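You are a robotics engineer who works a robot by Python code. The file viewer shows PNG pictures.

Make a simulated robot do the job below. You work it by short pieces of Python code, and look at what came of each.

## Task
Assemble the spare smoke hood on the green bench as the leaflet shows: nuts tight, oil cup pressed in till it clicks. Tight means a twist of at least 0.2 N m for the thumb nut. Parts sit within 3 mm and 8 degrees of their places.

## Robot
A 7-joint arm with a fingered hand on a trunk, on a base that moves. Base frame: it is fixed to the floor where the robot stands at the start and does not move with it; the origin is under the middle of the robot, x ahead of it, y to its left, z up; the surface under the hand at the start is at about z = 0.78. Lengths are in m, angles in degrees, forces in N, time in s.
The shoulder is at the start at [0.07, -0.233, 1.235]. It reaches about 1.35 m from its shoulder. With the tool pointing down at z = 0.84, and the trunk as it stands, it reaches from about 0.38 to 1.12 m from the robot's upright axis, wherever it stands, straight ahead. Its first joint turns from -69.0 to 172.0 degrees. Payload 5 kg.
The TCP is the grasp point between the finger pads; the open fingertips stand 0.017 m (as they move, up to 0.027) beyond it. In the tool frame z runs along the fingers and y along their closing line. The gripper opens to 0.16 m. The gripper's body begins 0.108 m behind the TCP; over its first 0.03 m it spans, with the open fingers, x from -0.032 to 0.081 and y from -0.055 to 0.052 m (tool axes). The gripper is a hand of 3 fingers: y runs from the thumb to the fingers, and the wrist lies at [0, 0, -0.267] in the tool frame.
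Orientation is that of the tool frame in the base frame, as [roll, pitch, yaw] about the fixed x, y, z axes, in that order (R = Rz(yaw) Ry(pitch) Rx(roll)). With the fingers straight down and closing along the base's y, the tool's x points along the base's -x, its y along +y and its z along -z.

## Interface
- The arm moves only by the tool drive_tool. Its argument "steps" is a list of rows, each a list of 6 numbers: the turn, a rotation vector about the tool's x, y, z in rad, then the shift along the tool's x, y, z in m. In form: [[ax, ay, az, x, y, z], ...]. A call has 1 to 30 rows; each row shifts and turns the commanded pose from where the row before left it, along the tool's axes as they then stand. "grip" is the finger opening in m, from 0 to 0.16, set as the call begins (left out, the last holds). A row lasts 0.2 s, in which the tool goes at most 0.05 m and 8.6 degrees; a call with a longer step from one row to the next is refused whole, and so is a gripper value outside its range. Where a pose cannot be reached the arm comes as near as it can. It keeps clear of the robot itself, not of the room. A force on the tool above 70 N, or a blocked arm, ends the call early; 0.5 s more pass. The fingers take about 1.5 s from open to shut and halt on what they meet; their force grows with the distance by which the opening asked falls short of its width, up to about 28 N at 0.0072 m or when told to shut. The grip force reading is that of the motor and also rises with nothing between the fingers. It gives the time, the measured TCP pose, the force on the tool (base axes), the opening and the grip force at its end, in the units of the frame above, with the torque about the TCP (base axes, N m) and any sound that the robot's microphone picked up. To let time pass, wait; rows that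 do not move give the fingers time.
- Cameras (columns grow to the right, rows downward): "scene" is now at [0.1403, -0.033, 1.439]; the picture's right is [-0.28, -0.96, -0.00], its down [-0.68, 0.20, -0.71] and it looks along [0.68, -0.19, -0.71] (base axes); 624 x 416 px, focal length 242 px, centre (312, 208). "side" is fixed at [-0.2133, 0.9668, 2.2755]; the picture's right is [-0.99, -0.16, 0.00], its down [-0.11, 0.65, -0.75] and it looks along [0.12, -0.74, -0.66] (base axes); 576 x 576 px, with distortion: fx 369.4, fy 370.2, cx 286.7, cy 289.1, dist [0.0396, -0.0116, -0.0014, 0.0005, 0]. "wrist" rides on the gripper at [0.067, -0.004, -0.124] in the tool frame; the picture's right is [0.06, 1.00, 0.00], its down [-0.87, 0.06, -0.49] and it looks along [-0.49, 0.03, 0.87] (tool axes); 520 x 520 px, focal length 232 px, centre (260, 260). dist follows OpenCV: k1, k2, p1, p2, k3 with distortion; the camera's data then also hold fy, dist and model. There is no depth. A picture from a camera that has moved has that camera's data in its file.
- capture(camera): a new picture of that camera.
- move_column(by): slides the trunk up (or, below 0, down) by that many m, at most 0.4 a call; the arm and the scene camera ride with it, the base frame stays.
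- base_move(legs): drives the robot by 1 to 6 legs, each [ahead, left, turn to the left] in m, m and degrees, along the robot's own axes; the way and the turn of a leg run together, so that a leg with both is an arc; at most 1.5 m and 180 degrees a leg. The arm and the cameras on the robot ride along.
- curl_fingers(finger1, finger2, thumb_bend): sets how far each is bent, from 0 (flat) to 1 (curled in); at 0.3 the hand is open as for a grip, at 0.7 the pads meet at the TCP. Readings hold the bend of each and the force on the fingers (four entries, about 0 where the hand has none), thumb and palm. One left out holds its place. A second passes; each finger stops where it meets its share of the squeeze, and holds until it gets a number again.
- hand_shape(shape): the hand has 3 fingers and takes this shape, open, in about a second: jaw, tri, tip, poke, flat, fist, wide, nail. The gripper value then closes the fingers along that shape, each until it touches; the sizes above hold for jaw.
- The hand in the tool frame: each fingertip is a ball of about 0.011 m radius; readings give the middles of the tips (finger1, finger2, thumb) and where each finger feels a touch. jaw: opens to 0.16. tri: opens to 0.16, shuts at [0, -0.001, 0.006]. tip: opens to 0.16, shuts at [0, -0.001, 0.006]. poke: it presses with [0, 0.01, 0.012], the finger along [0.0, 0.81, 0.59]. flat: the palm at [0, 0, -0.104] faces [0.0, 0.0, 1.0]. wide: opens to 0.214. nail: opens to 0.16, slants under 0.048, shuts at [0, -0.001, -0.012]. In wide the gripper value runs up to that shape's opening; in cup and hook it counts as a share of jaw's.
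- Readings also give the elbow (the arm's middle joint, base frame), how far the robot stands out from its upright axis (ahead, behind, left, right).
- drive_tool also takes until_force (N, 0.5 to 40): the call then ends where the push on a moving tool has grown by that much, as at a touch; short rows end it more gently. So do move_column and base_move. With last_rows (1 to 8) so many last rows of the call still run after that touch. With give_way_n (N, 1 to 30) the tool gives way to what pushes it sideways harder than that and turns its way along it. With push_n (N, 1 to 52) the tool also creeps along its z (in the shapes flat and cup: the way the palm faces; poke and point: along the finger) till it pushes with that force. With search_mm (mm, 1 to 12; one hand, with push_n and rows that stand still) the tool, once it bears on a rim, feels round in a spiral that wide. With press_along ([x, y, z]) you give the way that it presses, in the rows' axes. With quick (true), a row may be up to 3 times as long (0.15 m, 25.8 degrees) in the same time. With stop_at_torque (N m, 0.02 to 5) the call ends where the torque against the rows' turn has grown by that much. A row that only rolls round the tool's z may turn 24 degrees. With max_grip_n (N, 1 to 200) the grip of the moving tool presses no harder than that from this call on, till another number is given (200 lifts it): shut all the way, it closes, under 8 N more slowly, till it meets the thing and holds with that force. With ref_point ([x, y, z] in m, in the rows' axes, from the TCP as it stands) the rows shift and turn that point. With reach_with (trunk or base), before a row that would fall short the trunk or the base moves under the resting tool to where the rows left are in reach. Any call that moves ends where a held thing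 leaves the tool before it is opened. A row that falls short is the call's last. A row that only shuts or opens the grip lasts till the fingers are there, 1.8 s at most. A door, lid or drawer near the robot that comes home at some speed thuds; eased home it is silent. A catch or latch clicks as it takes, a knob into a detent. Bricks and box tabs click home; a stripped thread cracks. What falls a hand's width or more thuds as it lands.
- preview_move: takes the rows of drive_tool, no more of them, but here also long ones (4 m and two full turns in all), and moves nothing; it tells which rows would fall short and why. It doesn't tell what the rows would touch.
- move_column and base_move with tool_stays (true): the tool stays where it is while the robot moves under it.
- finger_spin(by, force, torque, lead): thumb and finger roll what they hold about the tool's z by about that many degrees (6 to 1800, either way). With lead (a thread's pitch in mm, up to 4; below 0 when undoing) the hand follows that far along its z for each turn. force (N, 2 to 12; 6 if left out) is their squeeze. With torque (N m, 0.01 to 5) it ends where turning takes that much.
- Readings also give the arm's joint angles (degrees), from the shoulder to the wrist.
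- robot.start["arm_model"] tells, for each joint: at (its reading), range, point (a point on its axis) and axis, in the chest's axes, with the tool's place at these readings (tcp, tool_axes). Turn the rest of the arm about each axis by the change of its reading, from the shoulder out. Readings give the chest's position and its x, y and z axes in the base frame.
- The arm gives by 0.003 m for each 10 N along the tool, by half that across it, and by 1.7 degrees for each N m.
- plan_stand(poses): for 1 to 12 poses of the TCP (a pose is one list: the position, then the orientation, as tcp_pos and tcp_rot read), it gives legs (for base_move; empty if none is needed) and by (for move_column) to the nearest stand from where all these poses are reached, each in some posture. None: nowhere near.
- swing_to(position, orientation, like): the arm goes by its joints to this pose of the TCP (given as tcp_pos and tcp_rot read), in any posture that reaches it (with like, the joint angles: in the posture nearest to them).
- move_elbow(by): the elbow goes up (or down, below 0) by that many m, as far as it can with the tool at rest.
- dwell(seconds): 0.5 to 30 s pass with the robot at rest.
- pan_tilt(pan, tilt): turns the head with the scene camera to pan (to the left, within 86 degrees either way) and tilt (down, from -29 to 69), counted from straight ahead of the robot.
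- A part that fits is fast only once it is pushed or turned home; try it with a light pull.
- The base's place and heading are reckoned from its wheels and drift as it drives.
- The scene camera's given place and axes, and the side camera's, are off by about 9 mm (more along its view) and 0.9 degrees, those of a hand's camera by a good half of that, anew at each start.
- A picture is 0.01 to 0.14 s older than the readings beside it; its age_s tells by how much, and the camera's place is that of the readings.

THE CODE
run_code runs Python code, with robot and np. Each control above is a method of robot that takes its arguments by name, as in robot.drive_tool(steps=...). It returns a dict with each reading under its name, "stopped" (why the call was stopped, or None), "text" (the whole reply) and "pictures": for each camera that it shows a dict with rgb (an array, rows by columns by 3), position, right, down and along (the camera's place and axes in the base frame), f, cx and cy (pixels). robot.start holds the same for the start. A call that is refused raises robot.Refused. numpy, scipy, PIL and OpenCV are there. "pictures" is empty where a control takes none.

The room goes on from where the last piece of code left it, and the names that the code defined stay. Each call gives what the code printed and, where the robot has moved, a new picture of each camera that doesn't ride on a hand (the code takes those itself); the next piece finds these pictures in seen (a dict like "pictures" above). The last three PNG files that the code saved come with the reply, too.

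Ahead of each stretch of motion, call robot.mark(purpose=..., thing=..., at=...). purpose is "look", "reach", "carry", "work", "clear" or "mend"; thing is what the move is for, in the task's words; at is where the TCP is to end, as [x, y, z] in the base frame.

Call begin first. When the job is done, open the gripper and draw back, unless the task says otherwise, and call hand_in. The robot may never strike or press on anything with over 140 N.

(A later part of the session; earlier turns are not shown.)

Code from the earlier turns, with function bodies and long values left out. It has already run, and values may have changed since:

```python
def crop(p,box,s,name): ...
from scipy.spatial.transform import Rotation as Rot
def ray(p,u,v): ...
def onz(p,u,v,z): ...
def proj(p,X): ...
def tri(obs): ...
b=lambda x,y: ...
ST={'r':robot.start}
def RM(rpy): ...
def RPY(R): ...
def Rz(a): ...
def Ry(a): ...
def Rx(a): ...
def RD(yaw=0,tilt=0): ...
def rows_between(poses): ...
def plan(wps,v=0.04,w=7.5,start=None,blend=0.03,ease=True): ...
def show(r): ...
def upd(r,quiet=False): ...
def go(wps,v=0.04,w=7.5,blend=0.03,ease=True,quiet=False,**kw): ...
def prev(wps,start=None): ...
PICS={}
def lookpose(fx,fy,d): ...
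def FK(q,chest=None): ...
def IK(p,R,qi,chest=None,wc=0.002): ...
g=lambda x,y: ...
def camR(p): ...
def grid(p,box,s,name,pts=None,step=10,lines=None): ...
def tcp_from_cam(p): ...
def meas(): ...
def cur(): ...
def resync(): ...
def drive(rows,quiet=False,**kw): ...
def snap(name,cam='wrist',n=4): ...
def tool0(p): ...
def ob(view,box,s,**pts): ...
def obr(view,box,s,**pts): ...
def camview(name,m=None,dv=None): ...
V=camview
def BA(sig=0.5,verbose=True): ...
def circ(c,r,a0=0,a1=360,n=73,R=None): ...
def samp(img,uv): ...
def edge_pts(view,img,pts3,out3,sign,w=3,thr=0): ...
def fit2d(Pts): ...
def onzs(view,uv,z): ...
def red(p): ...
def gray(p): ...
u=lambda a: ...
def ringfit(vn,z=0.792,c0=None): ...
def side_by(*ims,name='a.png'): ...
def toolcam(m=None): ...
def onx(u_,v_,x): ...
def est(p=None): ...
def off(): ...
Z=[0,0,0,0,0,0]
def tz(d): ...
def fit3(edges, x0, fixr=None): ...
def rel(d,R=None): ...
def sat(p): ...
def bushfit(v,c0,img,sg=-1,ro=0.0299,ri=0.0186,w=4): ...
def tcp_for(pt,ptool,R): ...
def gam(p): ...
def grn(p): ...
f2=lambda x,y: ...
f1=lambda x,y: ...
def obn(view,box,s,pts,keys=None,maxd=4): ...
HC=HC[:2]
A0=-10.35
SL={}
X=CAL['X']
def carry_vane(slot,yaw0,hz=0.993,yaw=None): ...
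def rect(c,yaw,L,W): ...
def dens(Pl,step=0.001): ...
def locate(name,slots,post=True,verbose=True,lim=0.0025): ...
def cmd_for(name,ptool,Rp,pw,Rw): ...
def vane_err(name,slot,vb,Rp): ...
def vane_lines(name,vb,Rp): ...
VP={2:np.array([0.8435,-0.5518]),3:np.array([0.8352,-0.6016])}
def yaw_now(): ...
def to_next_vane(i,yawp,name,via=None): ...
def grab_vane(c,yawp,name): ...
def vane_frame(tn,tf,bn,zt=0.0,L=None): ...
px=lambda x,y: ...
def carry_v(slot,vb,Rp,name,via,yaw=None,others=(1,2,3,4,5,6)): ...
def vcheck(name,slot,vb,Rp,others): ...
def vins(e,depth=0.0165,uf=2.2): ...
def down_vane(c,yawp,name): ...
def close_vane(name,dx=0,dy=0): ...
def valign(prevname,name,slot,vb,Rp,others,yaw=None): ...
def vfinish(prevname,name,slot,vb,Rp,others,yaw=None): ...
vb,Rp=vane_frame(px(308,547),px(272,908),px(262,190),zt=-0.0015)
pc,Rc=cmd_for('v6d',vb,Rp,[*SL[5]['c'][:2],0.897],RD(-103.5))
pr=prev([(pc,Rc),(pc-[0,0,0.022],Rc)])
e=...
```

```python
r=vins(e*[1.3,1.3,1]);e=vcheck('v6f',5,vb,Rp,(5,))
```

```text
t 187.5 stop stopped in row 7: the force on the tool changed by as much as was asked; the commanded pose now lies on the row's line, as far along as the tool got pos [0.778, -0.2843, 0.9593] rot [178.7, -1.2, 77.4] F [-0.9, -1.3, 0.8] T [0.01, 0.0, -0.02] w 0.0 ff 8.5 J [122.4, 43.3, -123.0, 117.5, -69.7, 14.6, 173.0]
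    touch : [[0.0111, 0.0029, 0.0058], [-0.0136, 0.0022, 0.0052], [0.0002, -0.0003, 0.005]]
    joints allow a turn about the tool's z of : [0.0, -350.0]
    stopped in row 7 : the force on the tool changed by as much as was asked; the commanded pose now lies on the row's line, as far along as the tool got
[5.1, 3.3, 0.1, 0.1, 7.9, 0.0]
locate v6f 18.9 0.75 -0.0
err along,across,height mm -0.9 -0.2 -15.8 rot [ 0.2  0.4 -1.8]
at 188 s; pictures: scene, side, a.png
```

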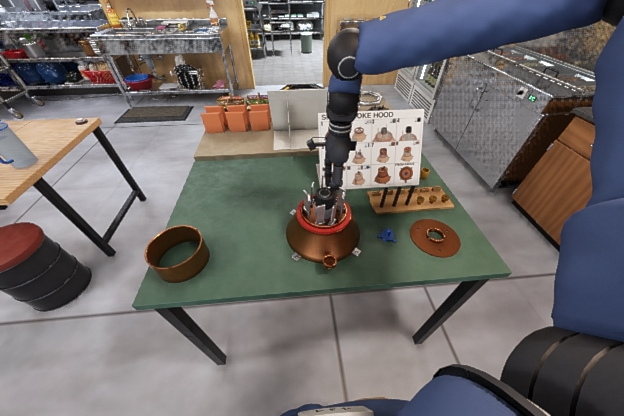

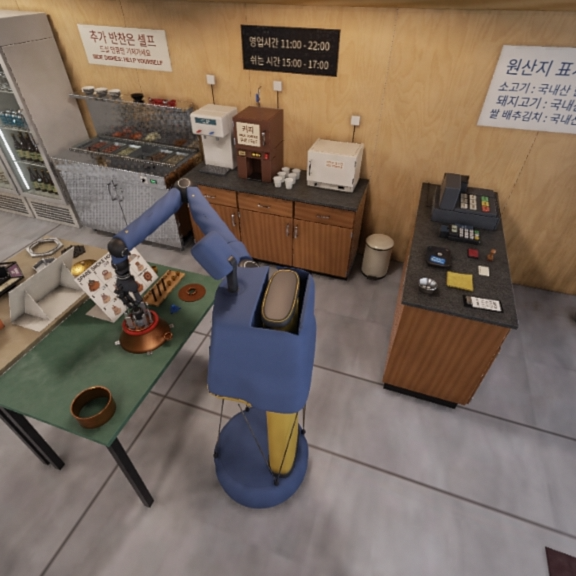

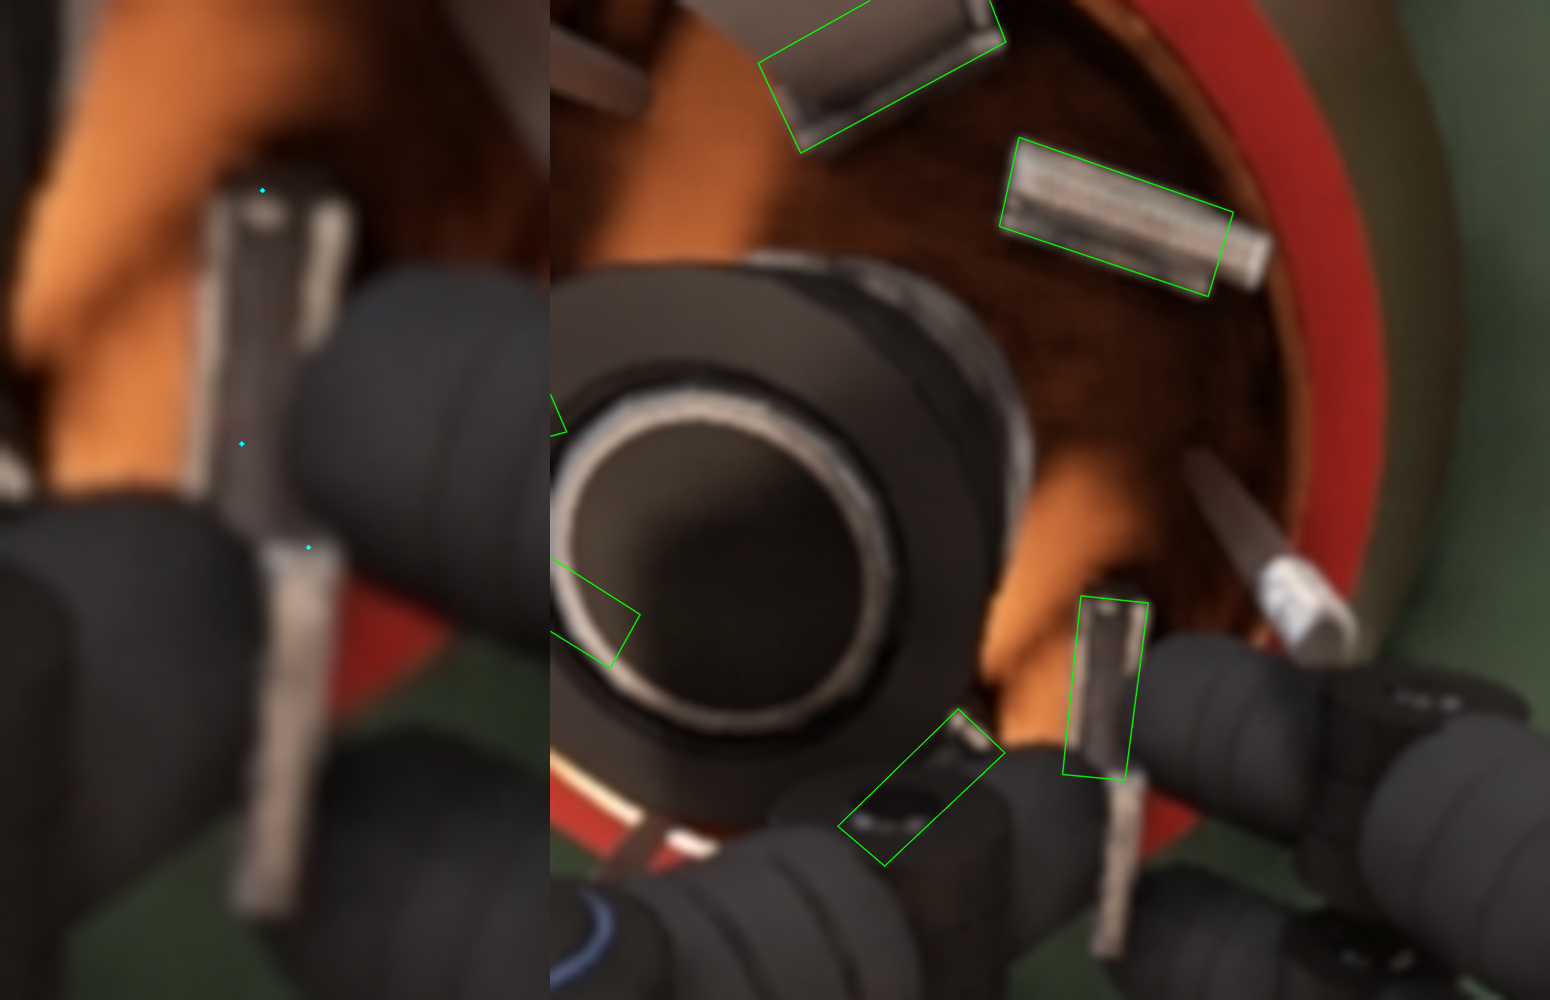

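```python
TP={i:X[f'tube{i}'][:2].copy() for i in(1,2,3)};print(TP)
p0=cur()[0]
robot.mark(purpose='clear',thing='vane',at=[*map(float,p0[:2]),1.02])
r=drive([Z],grip=0.011,quiet=True)
r=go([rel([0,0,0.012]),rel([0,0,0.06])],v=0.02,ease=False,blend=0,quiet=True)
p=snap('vall');grid(p,(110,50,370,310),4,'b.png')
robot.mark(purpose='reach',thing='spacer tube',at=[*map(float,TP[1]),0.884])
RT=RD(-92)
r=go([([0.785,-0.39,1.02],RD(-97)),([TP[1][0],TP[1][1]+0.005,0.965],RT),([*TP[1],0.92],RT)],grip=0.028,blend=0.02)
p=snap('t1a');v=V('t1a');grid(p,(200,130,320,290),6,'a.png',lines=[proj(v,circ([*TP[1],0.884],0.0062))])
```

```text
{1: array([ 0.7914, -0.4928]), 2: array([ 0.7836, -0.5422]), 3: array([ 0.7746, -0.5918])}
t 192.6 stop None pos [0.7902, -0.4918, 0.9237] rot [179.8, 0.2, 88.1] F [0.1, 0.9, 0.5] T [0.03, -0.03, 0.03] w 0.0271 ff 0.1 J [124.8, 56.9, -132.1, 108.8, -73.1, 12.8, 138.8]
    joints allow a turn about the tool's z of : [30.0, -310.0]
   meas-cmd mm [-1.2  1.   3.7] [-0.21 -0.19  0.1 ]
at 193 s; pictures: scene, side, b.png, a.png
```

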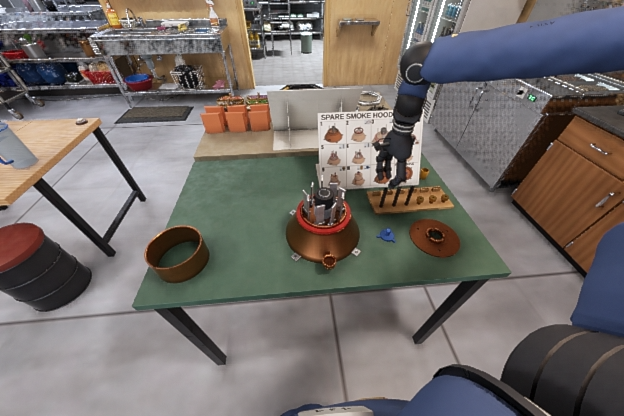

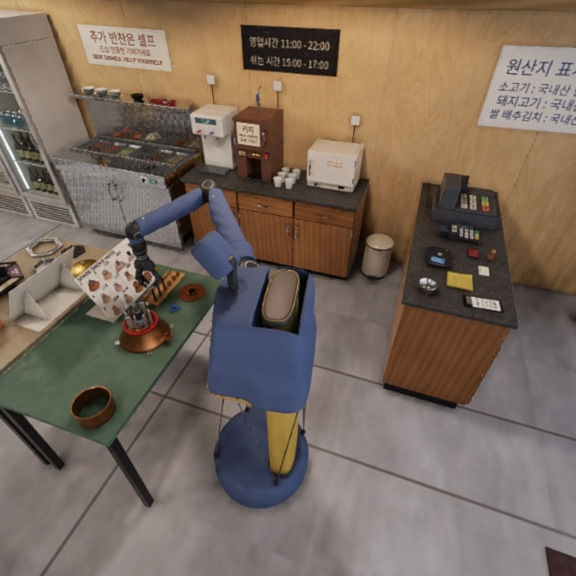

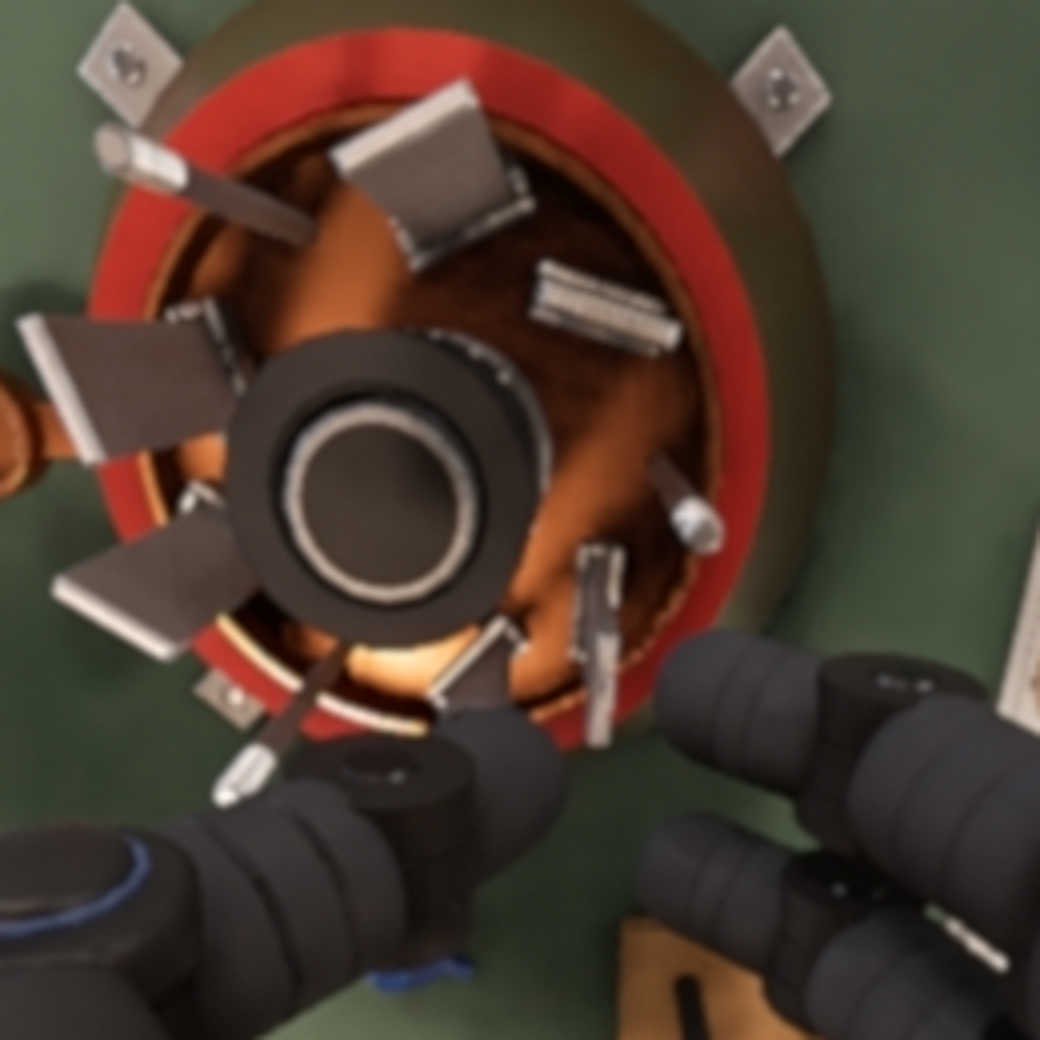

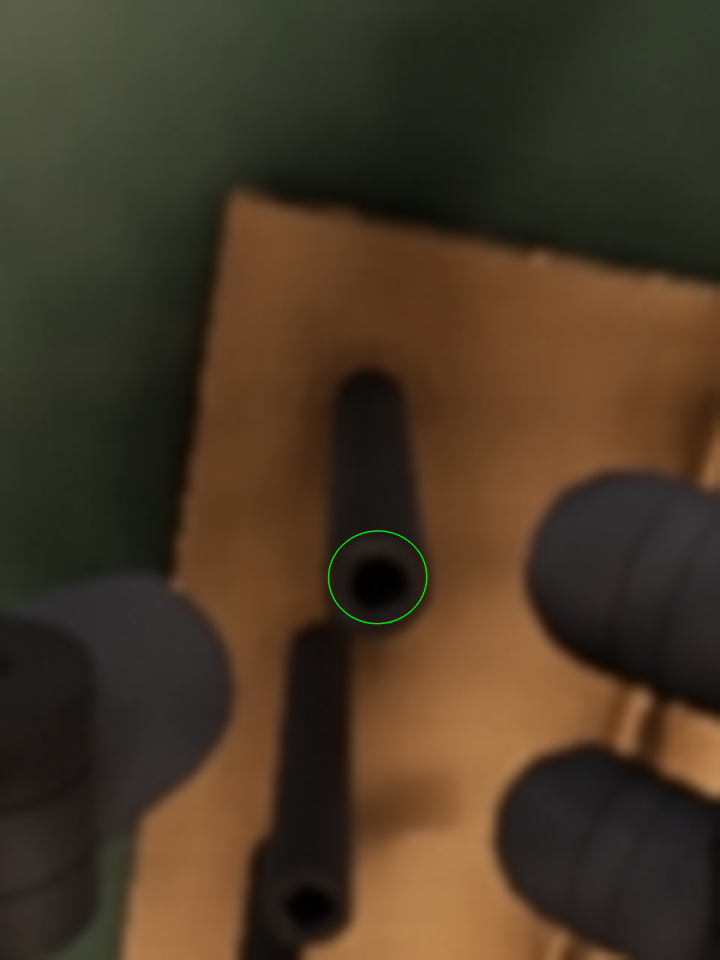

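```python
def grab_tube(c,R,name):
    o=off();t=np.array([*c,0.883])-R@np.array([-0.0015,0.004,0])
    r=go([(t+[0,0,0.02]-o,R),(t-o,R)],v=0.018,ease=False,blend=0,quiet=True)
    r=drive([Z],grip=0.0,max_grip_n=10);print(r['fingertips'],r['finger forces'])
    p=snap(name);print(V(name)['tool'][0])
    grid(gm(p),(230,175,300,275),10,'a.png')
def gm(p,g=0.65): return dict(rgb=(255*(p['rgb']/255.)**g).astype(np.uint8))
c=onz(v,200+379/6,130+582/6,0.884)[:2];print(c)
grab_tube(c,RT,'t1b')
```

```text
[ 0.7917 -0.4934]
t 195.1 stop None pos [0.7896, -0.4931, 0.8814] rot [179.8, 0.2, 88.1] F [-0.2, -0.4, -0.9] T [-0.02, 0.02, -0.01] w 0.0003 ff 10.2 J [121.4, 57.2, -132.7, 108.7, -70.2, 9.9, 139.0]
    mean force : [-0.05, 0.12, 0.07]
    touch : [[0.0075, 0.0074, 0.0057], [-0.0077, 0.0065, 0.0064], [0.0016, 0.0002, 0.0058]]
    joints allow a turn about the tool's z of : [30.0, -310.0]
   meas-cmd mm [ 0.4 -0.   2.5] [-0.21 -0.19  0.1 ]
[[0.0146, 0.0106, 0.0072], [-0.0152, 0.0097, 0.0067], [-0.0009, -0.0102, 0.0054]] [2.7, 2.0, 0.0, 0.1, 4.8, 0.0]
[ 0.7892 -0.4918  0.8813]
at 195 s; pictures: scene, side, a.png
```

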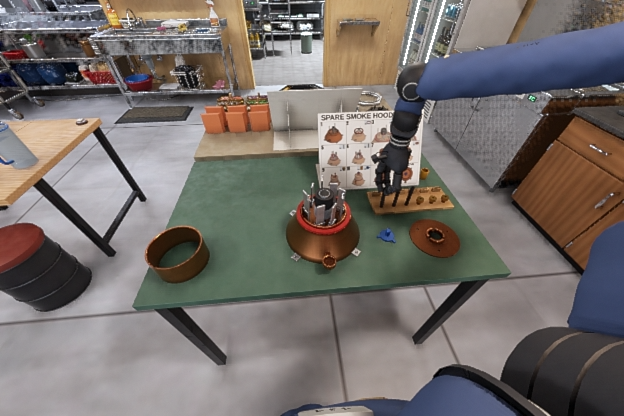

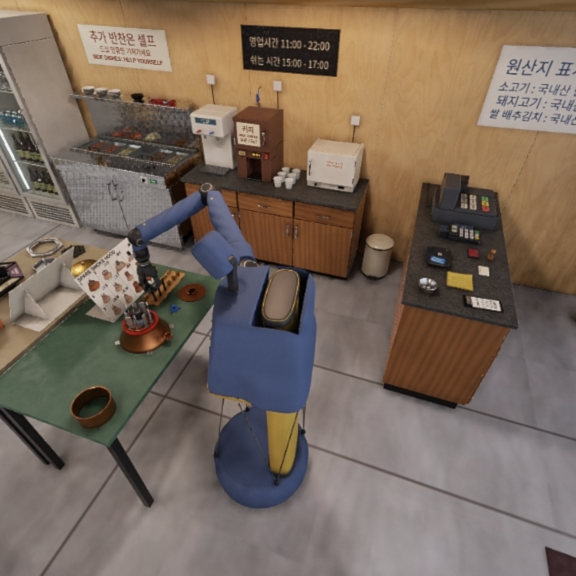

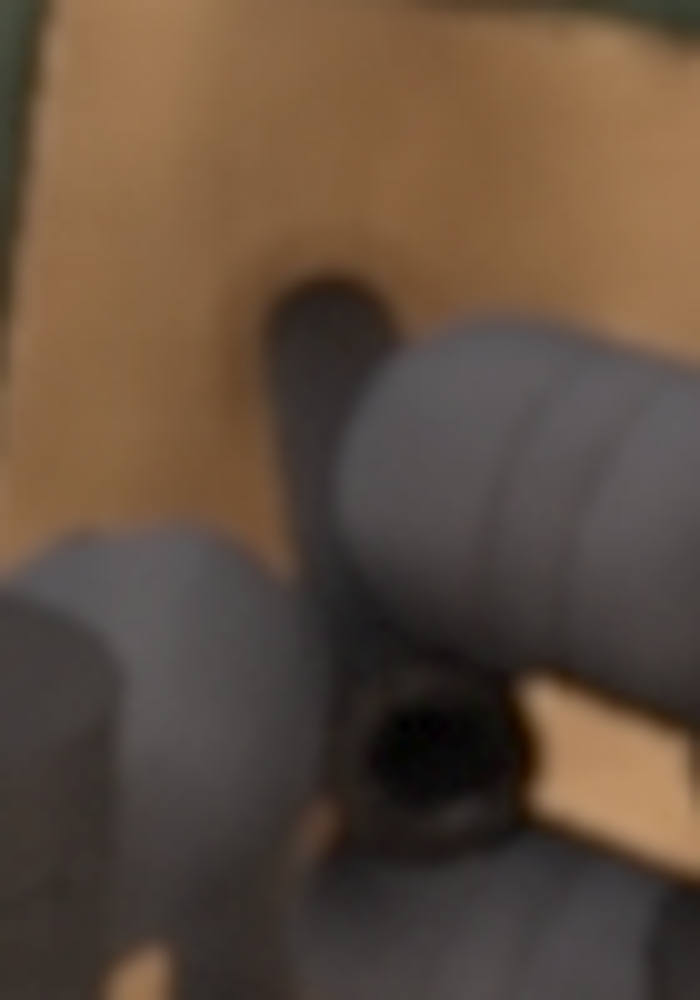

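```python
print('bottom',tri([(V('t1a'),200+371/6,130+404/6),(V('b1'),140+829/8,360+100/8),(V('w1'),130+1066/5,60+55/5)]))
t,R=V('t1b')['tool'];zt=t[2]-0.884
tt=onz(toolcam(),230+430/10,175+757/10,zt);tb=onz(toolcam(),230+332/10,175+338/10,zt+0.092);print(tt,tb)
STD={i:X[f'st{i}'].copy() for i in(1,2,3)};print(STD)
def Rp_from(tt,tb):
    z=(tb-tt)/np.linalg.norm(tb-tt);ax=np.cross([0,0,1],z);return Rot.from_rotvec(ax/np.linalg.norm(ax)*np.arcsin(np.linalg.norm(ax))).as_matrix()
def carry_t(st,tt,tb,yaw,name,hz=0.996):
    Rp=Rp_from(tt,tb);Rf=RD(yaw)@Rp.T;tg_=np.array([*STD[st][:2],hz])-Rf@tb;p0=cur()[0];y0=yaw_now()
    rows=[tz(-0.004),tz(-0.008),tz(-0.014),tz(-0.02)];s0=(p0+[0,0,0.046],cur()[1])
    m=p0+(tg_-p0)*0.45
    wps=[([p0[0],p0[1],0.98],None),([m[0],m[1],1.105],RD(y0+(yaw-y0)*0.6)),([*tg_[:2],1.108],Rf),(tg_,Rf)]
    if 'every row' not in prev(wps)['text']: return
    robot.mark(purpose='carry',thing='spacer tube',at=[*map(float,tg_[:2]),0.967])
    r=drive(rows+plan(wps,v=0.04,w=8,start=s0,blend=0.02));print(r['fingertips'],r['finger forces'])
    p=snap(name);tshow(name,st,tt,tb)
def tshow(name,st,tt,tb):
    p=PICS[name];v=V(name);t,R=v['tool'];print('err',((t+R@tb-STD[st])*1000).round(1))
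    side_by(grid(gm(p),(230,175,300,275),10,None,lines=[proj(toolcam(),circ(tt,0.0064)),proj(toolcam(),circ(tb,0.0064))],pts=proj(v,STD[st])),grid(p,(140,60,380,300),4,None,pts=proj(v,list(STD.values())),lines=[proj(v,circ([*HC,0.9655],0.016))]))
carry_t(3,tt,tb,-88,'t1c')
```

```text
bottom (array([ 0.7904, -0.4928,  0.7957]), [0.0013, 0.0011, 0.0021])
[ 0.0001  0.0068 -0.0027] [-0.0023  0.0024  0.0893]
{1: array([ 0.7066, -0.2883,  0.9865]), 2: array([ 0.7245, -0.1898,  0.9863]), 3: array([ 0.8014, -0.2547,  0.9861])}
every row is in reach
fingertips at the last pose, as now bent (base frame): [[0.804, -0.239, 1.08], [0.804, -0.269, 1.08], [0.784, -0.255, 1.08]]
t 198.6 stop None pos [0.7947, -0.2543, 1.0834] rot [177.2, -1.2, 92.1] F [-0.1, 0.3, 0.9] T [0.01, -0.05, 0.05] w 0.0003 ff 7.5 J [131.9, 39.3, -121.6, 114.3, -72.1, 24.8, 158.7]
    touch : [[0.0052, 0.0111, 0.0003], [-0.0076, 0.0108, 0.0014], [0.0, 0.0043, 0.0046]]
    joints allow a turn about the tool's z of : [10.0, -330.0]
   meas-cmd mm [-0.   0.7 -1.7] [-0.29 -0.05  0.06]
[[0.0146, 0.006, 0.0048], [-0.0148, 0.0078, 0.0051], [-0.0002, -0.0044, 0.0038]] [3.2, 4.5, 0.0, 0.1, 3.9, 0.0]
err [0.  0.8 7.9]
at 199 s; pictures: scene, side, a.png
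```

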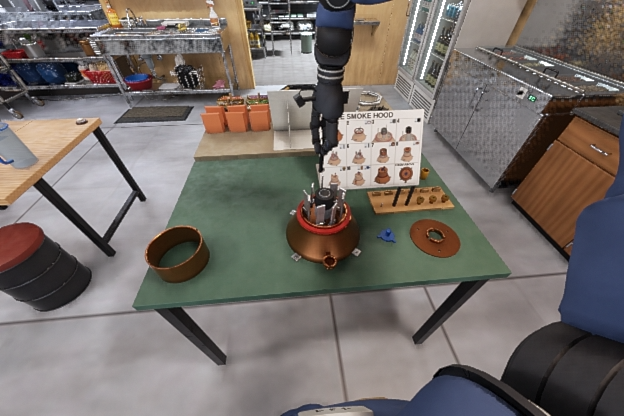

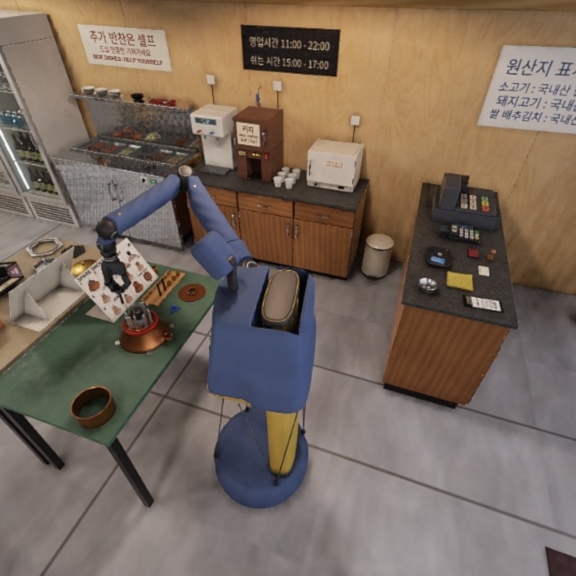

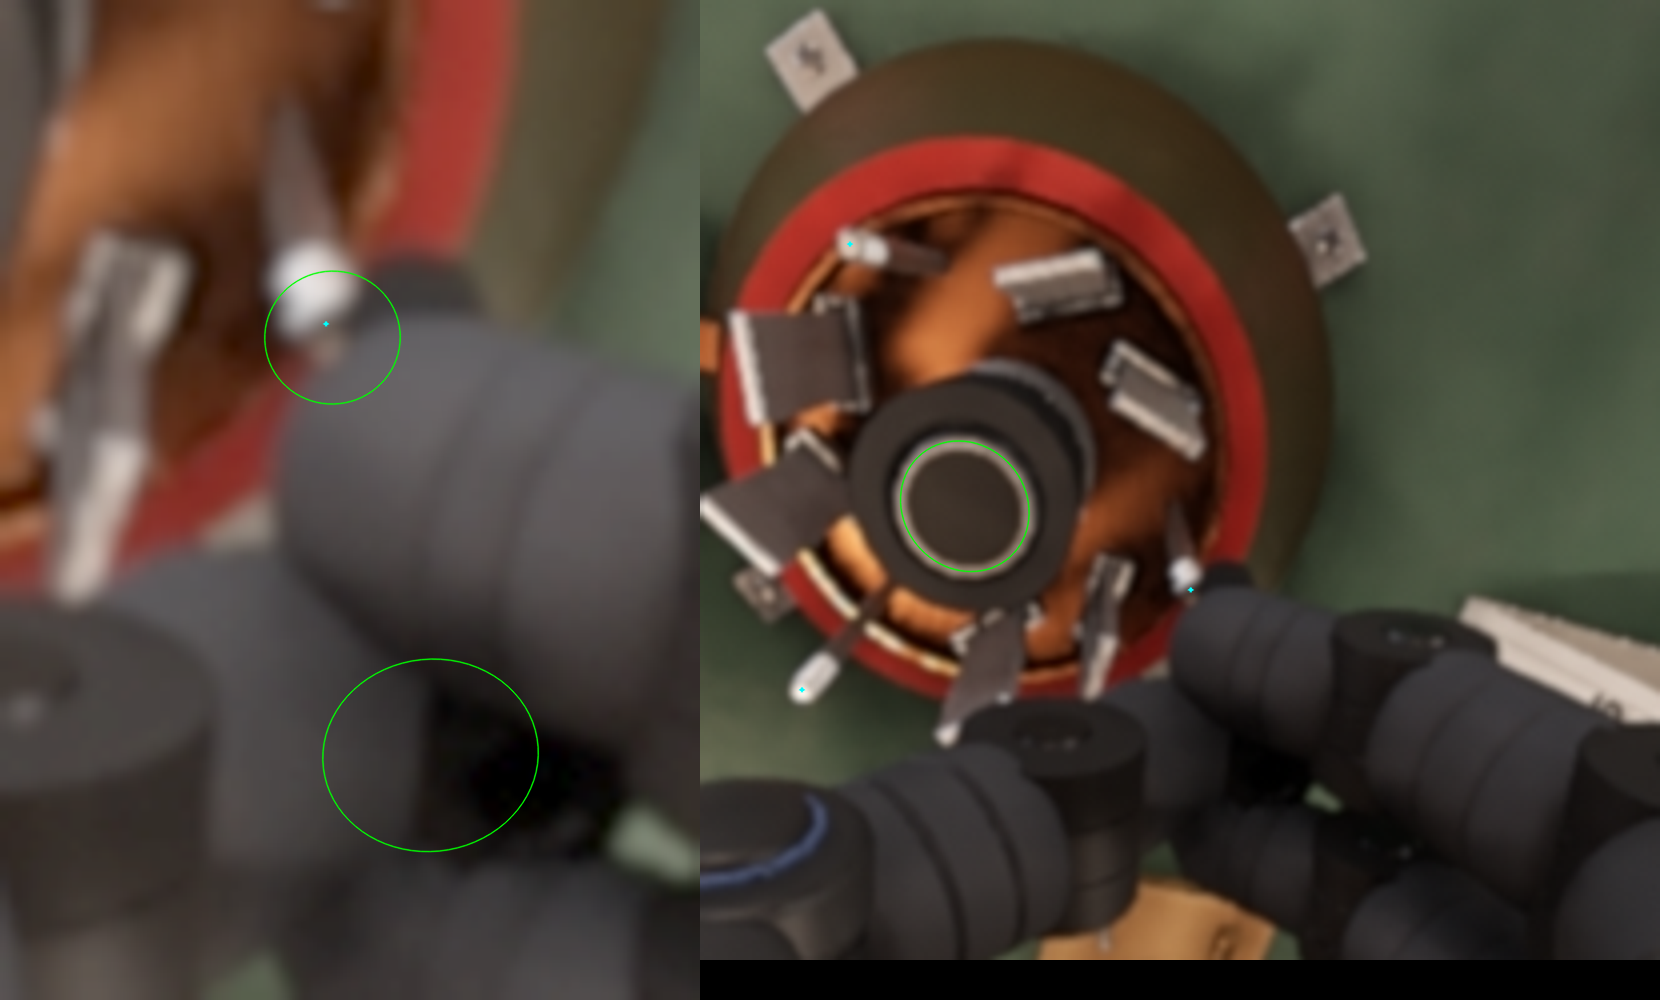

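```python
p=PICS['t1c'];side_by(grid(gm(p,0.8),(255,190,290,220),20,None),grid(gm(p,0.45),(260,235,300,270),20,None))
print(onz(toolcam(),283.5,252.5,-0.002),onz(toolcam(),271.5,206.8,0.088))
```

```text
[-0.0011  0.0133 -0.002 ] [0.0005 0.0099 0.088 ]
at 199 s; pictures: a.png
```

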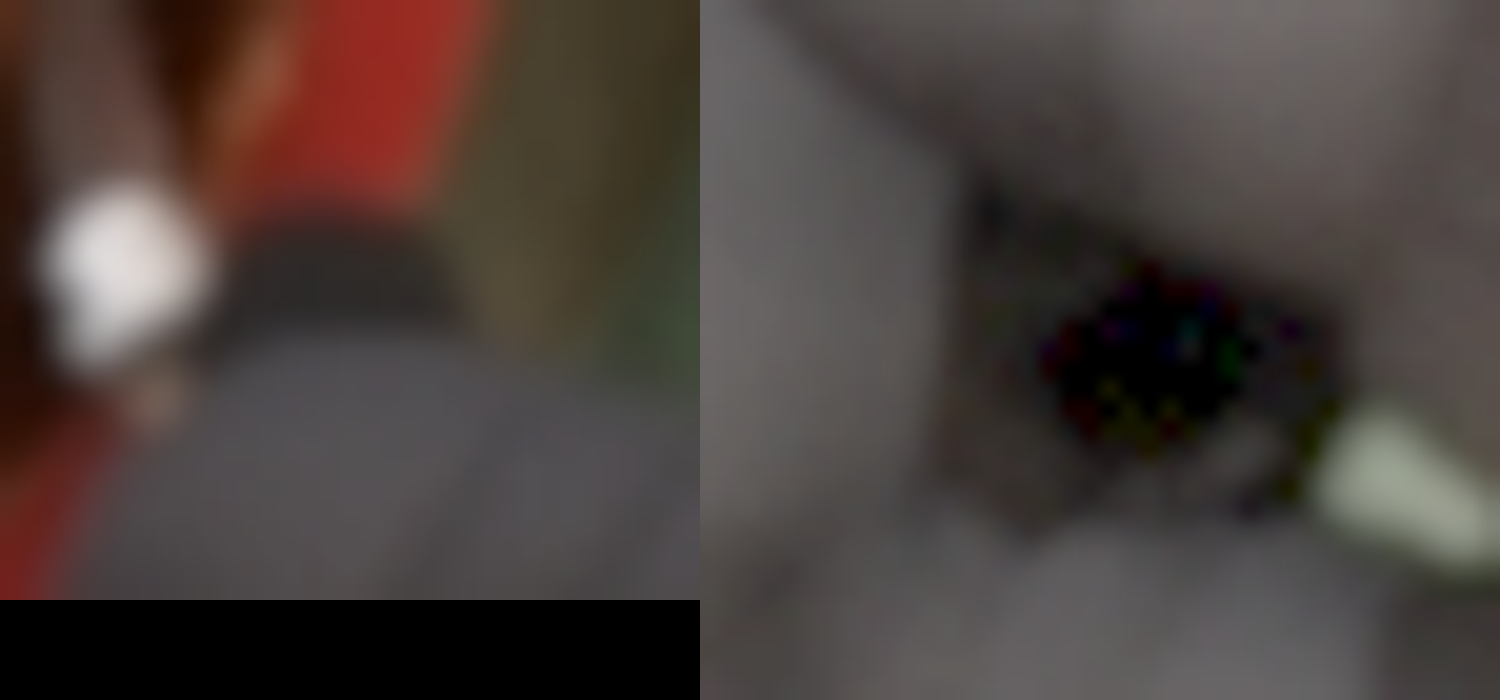

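```python
STD={i:np.array([*(HC+0.058*u(A0+d)),0.9863]) for i,d in((3,0),(2,120),(1,240))};print(STD)
tt=onz(toolcam(),282.5,253.2,-0.002);tb=onz(toolcam(),271.7,206.8,0.088)
locate('t1c',[],post=True)
def talign(prevname,name,st,tt,tb,yaw,h=0.004):
    Rp=Rp_from(tt,tb)
    pc,Rc=cmd_for(prevname,tb,Rp,STD[st]+[0,0,h],RD(yaw));print(pc-cur()[0],np.degrees(Rot.from_matrix(cur()[1].T@Rc).as_rotvec()))
    r=go([(pc,Rc)],v=0.005,w=2,ease=False);print(r['fingertips'],r['finger forces'])
    snap(name);locate(name,[],post=True);tshow(name,st,tt,tb)
talign('t1c','t1d',3,tt,tb,-88)
```

```text
{3: array([ 0.8012, -0.2548,  0.9863]), 2: array([ 0.7246, -0.1898,  0.9863]), 1: array([ 0.7066, -0.2886,  0.9863])}
locate t1c 34.6 -0.0 0.5
[-0.0062 -0.0005 -0.0051] [ 1.1662 -2.533   0.0555]
t 199.4 stop None pos [0.7882, -0.2545, 1.0791] rot [178.2, 1.1, 92.1] F [-0.4, 0.0, -0.5] T [-0.03, 0.0, 0.02] w 0.0003 ff 6.8 J [132.5, 37.7, -122.7, 114.5, -73.0, 25.2, 159.0]
    touch : [[0.0061, 0.0112, 0.0014], [-0.0066, 0.0116, 0.0022], [0.0003, 0.005, 0.0035]]
    joints allow a turn about the tool's z of : [10.0, -330.0]
   meas-cmd mm [-0.3  1.  -0.8] [-0.06 -0.21  0.22]
[[0.0146, 0.006, 0.0048], [-0.0154, 0.0081, 0.0061], [-0.0002, -0.0044, 0.0038]] [3.0, 4.4, 0.1, 0.0, 3.8, 0.1]
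locate t1d 34.0 0.75 -0.5
err [ 0.1 -0.6  4.9]
at 199 s; pictures: scene, side, a.png
```

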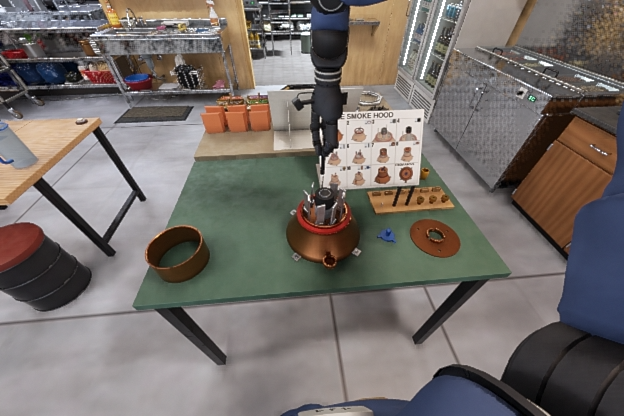

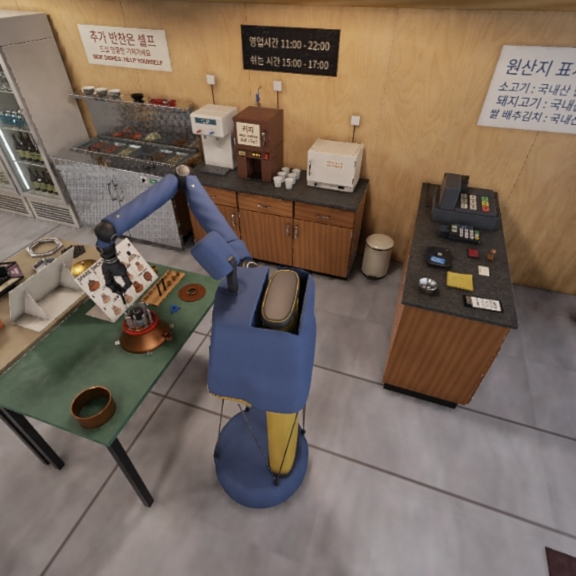

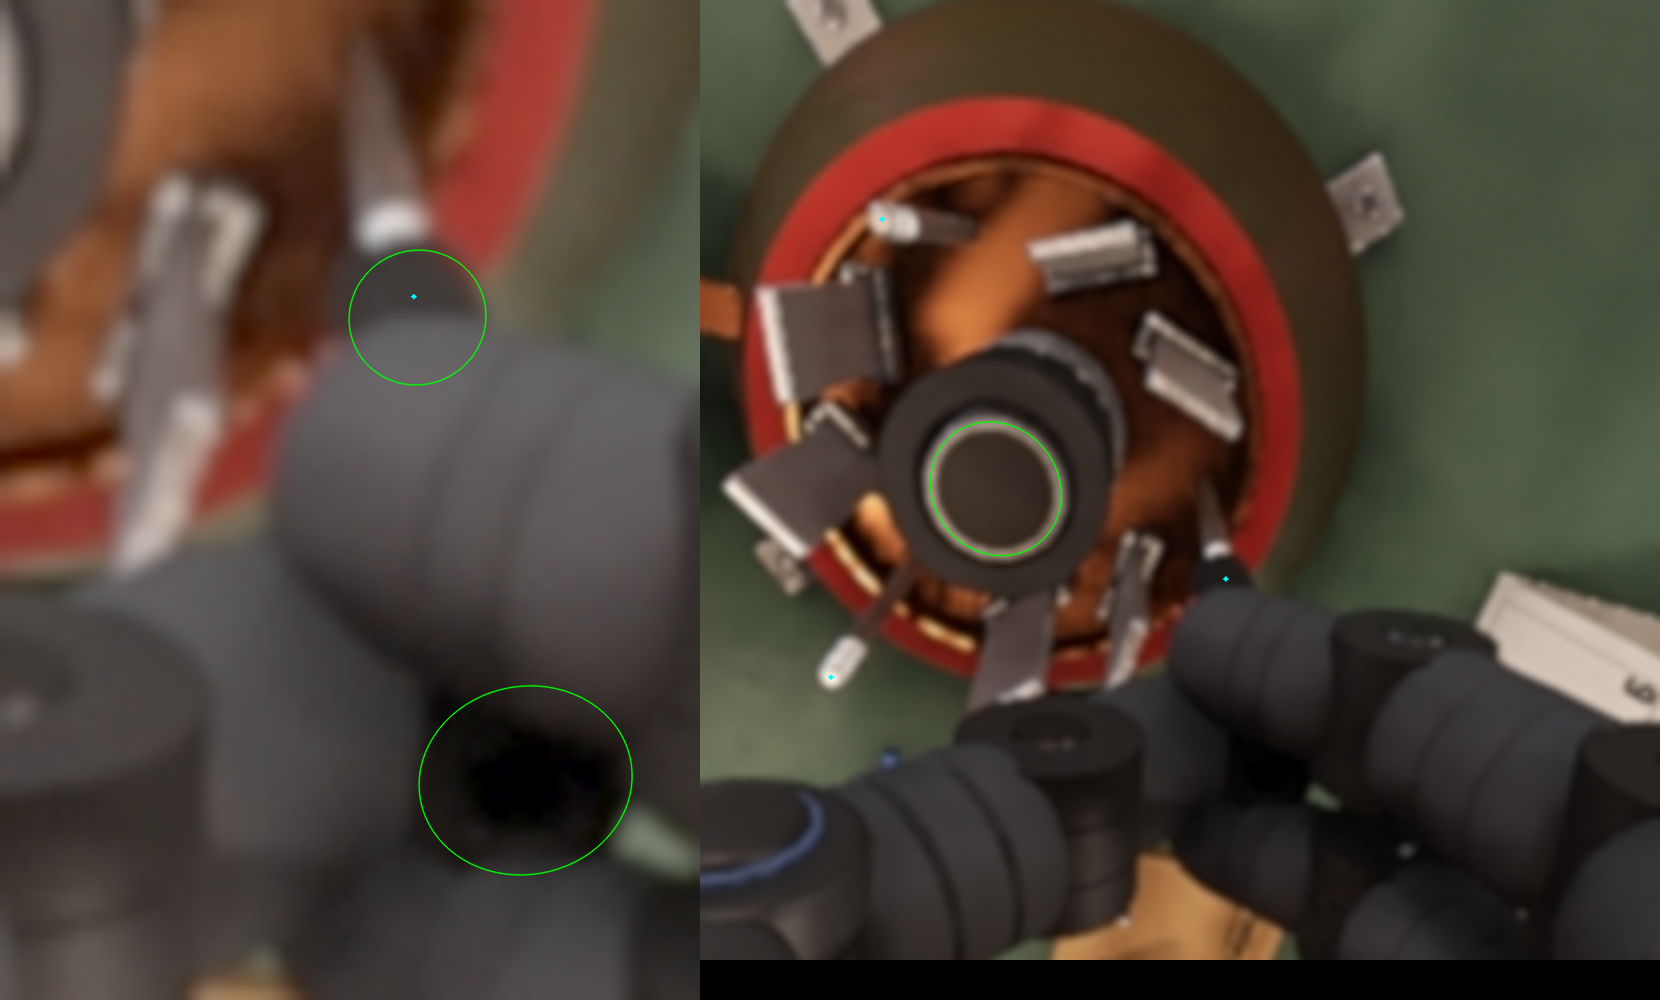

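```python
r=go([rel([0.0002,0.0002,-0.002]),rel([0.0002,0.0002,-0.02])],v=0.002,ease=False,blend=0,until_force=2);print(r['fingertips'],r['finger forces'])
snap('t1e');locate('t1e',[],post=True);tshow('t1e',3,tt,tb)
```

```text
t 202.0 stop None pos [0.7884, -0.256, 1.0593] rot [178.2, 1.4, 92.1] F [0.3, 0.7, -0.9] T [-0.01, 0.01, -0.02] w 0.0003 ff 7.2 J [130.9, 38.0, -122.9, 115.1, -72.4, 23.4, 159.5]
    touch : [[0.0058, 0.0113, 0.001], [-0.0074, 0.0109, 0.0022], [0.0013, 0.005, 0.0036]]
    joints allow a turn about the tool's z of : [10.0, -330.0]
   meas-cmd mm [-0.3 -0.7 -0.6] [-0.35 -0.22  0.22]
[[0.0146, 0.006, 0.0048], [-0.0154, 0.0081, 0.0061], [-0.0002, -0.0044, 0.0038]] [3.0, 4.3, 0.0, 0.0, 3.6, 0.1]
locate t1e 35.7 0.25 -1.0
err [ -0.2  -2.4 -14.6]
at 202 s; pictures: scene, side, a.png
```

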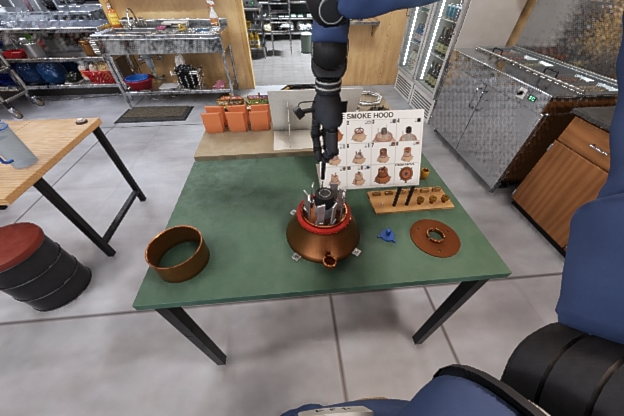

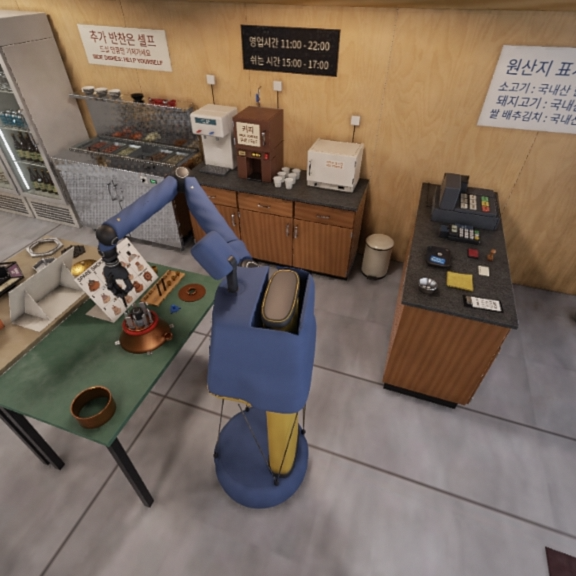

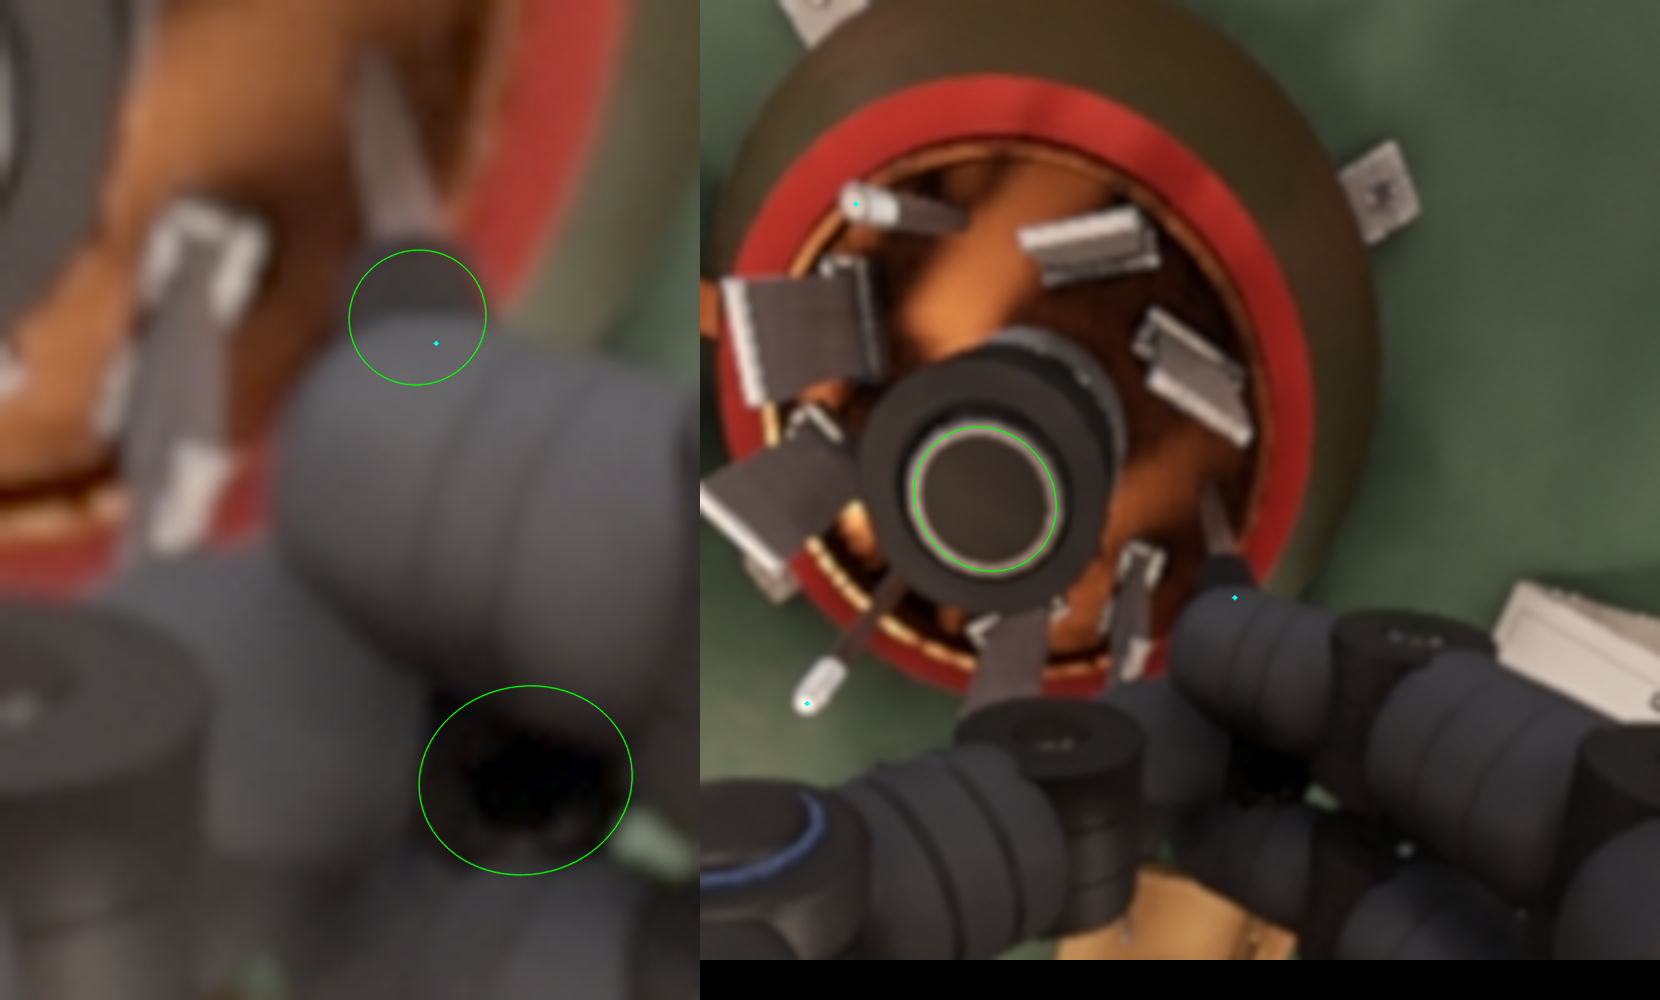

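```python
r=go([rel([0.0,0.0016,-0.01]),rel([-0.0003,0.002,-0.098])],v=0.005,ease=False,blend=0,until_force=3);print(r['fingertips'],r['finger forces'])
snap('t1f');locate('t1f',[],post=True);tshow('t1f',3,tt,tb)
```

```text
t 205.1 stop stopped in row 13: the force on the tool changed by as much as was asked; the commanded pose now lies on the row's line, as far along as the tool got pos [0.7858, -0.2532, 1.0068] rot [178.2, 1.4, 92.1] F [1.0, -0.5, 0.0] T [0.04, 0.03, 0.02] w 0.0003 ff 9.6 J [126.8, 38.1, -123.6, 116.3, -70.1, 18.8, 161.1]
    touch : [[0.0067, 0.0106, 0.0014], [-0.0064, 0.0129, 0.0016], [0.0015, 0.0064, 0.0039]]
    joints allow a turn about the tool's z of : [10.0, -330.0]
    stopped in row 13 : the force on the tool changed by as much as was asked; the commanded pose now lies on the row's line, as far along as the tool got
[[0.0146, 0.006, 0.0048], [-0.0154, 0.0081, 0.0061], [-0.0004, -0.0031, 0.0031]] [3.4, 5.0, 0.1, 0.0, 5.1, 0.0]
locate t1f 38.7 1.25 0.25
err [ -1.4   0.8 -66.9]
at 205 s; pictures: scene, side, a.png
```

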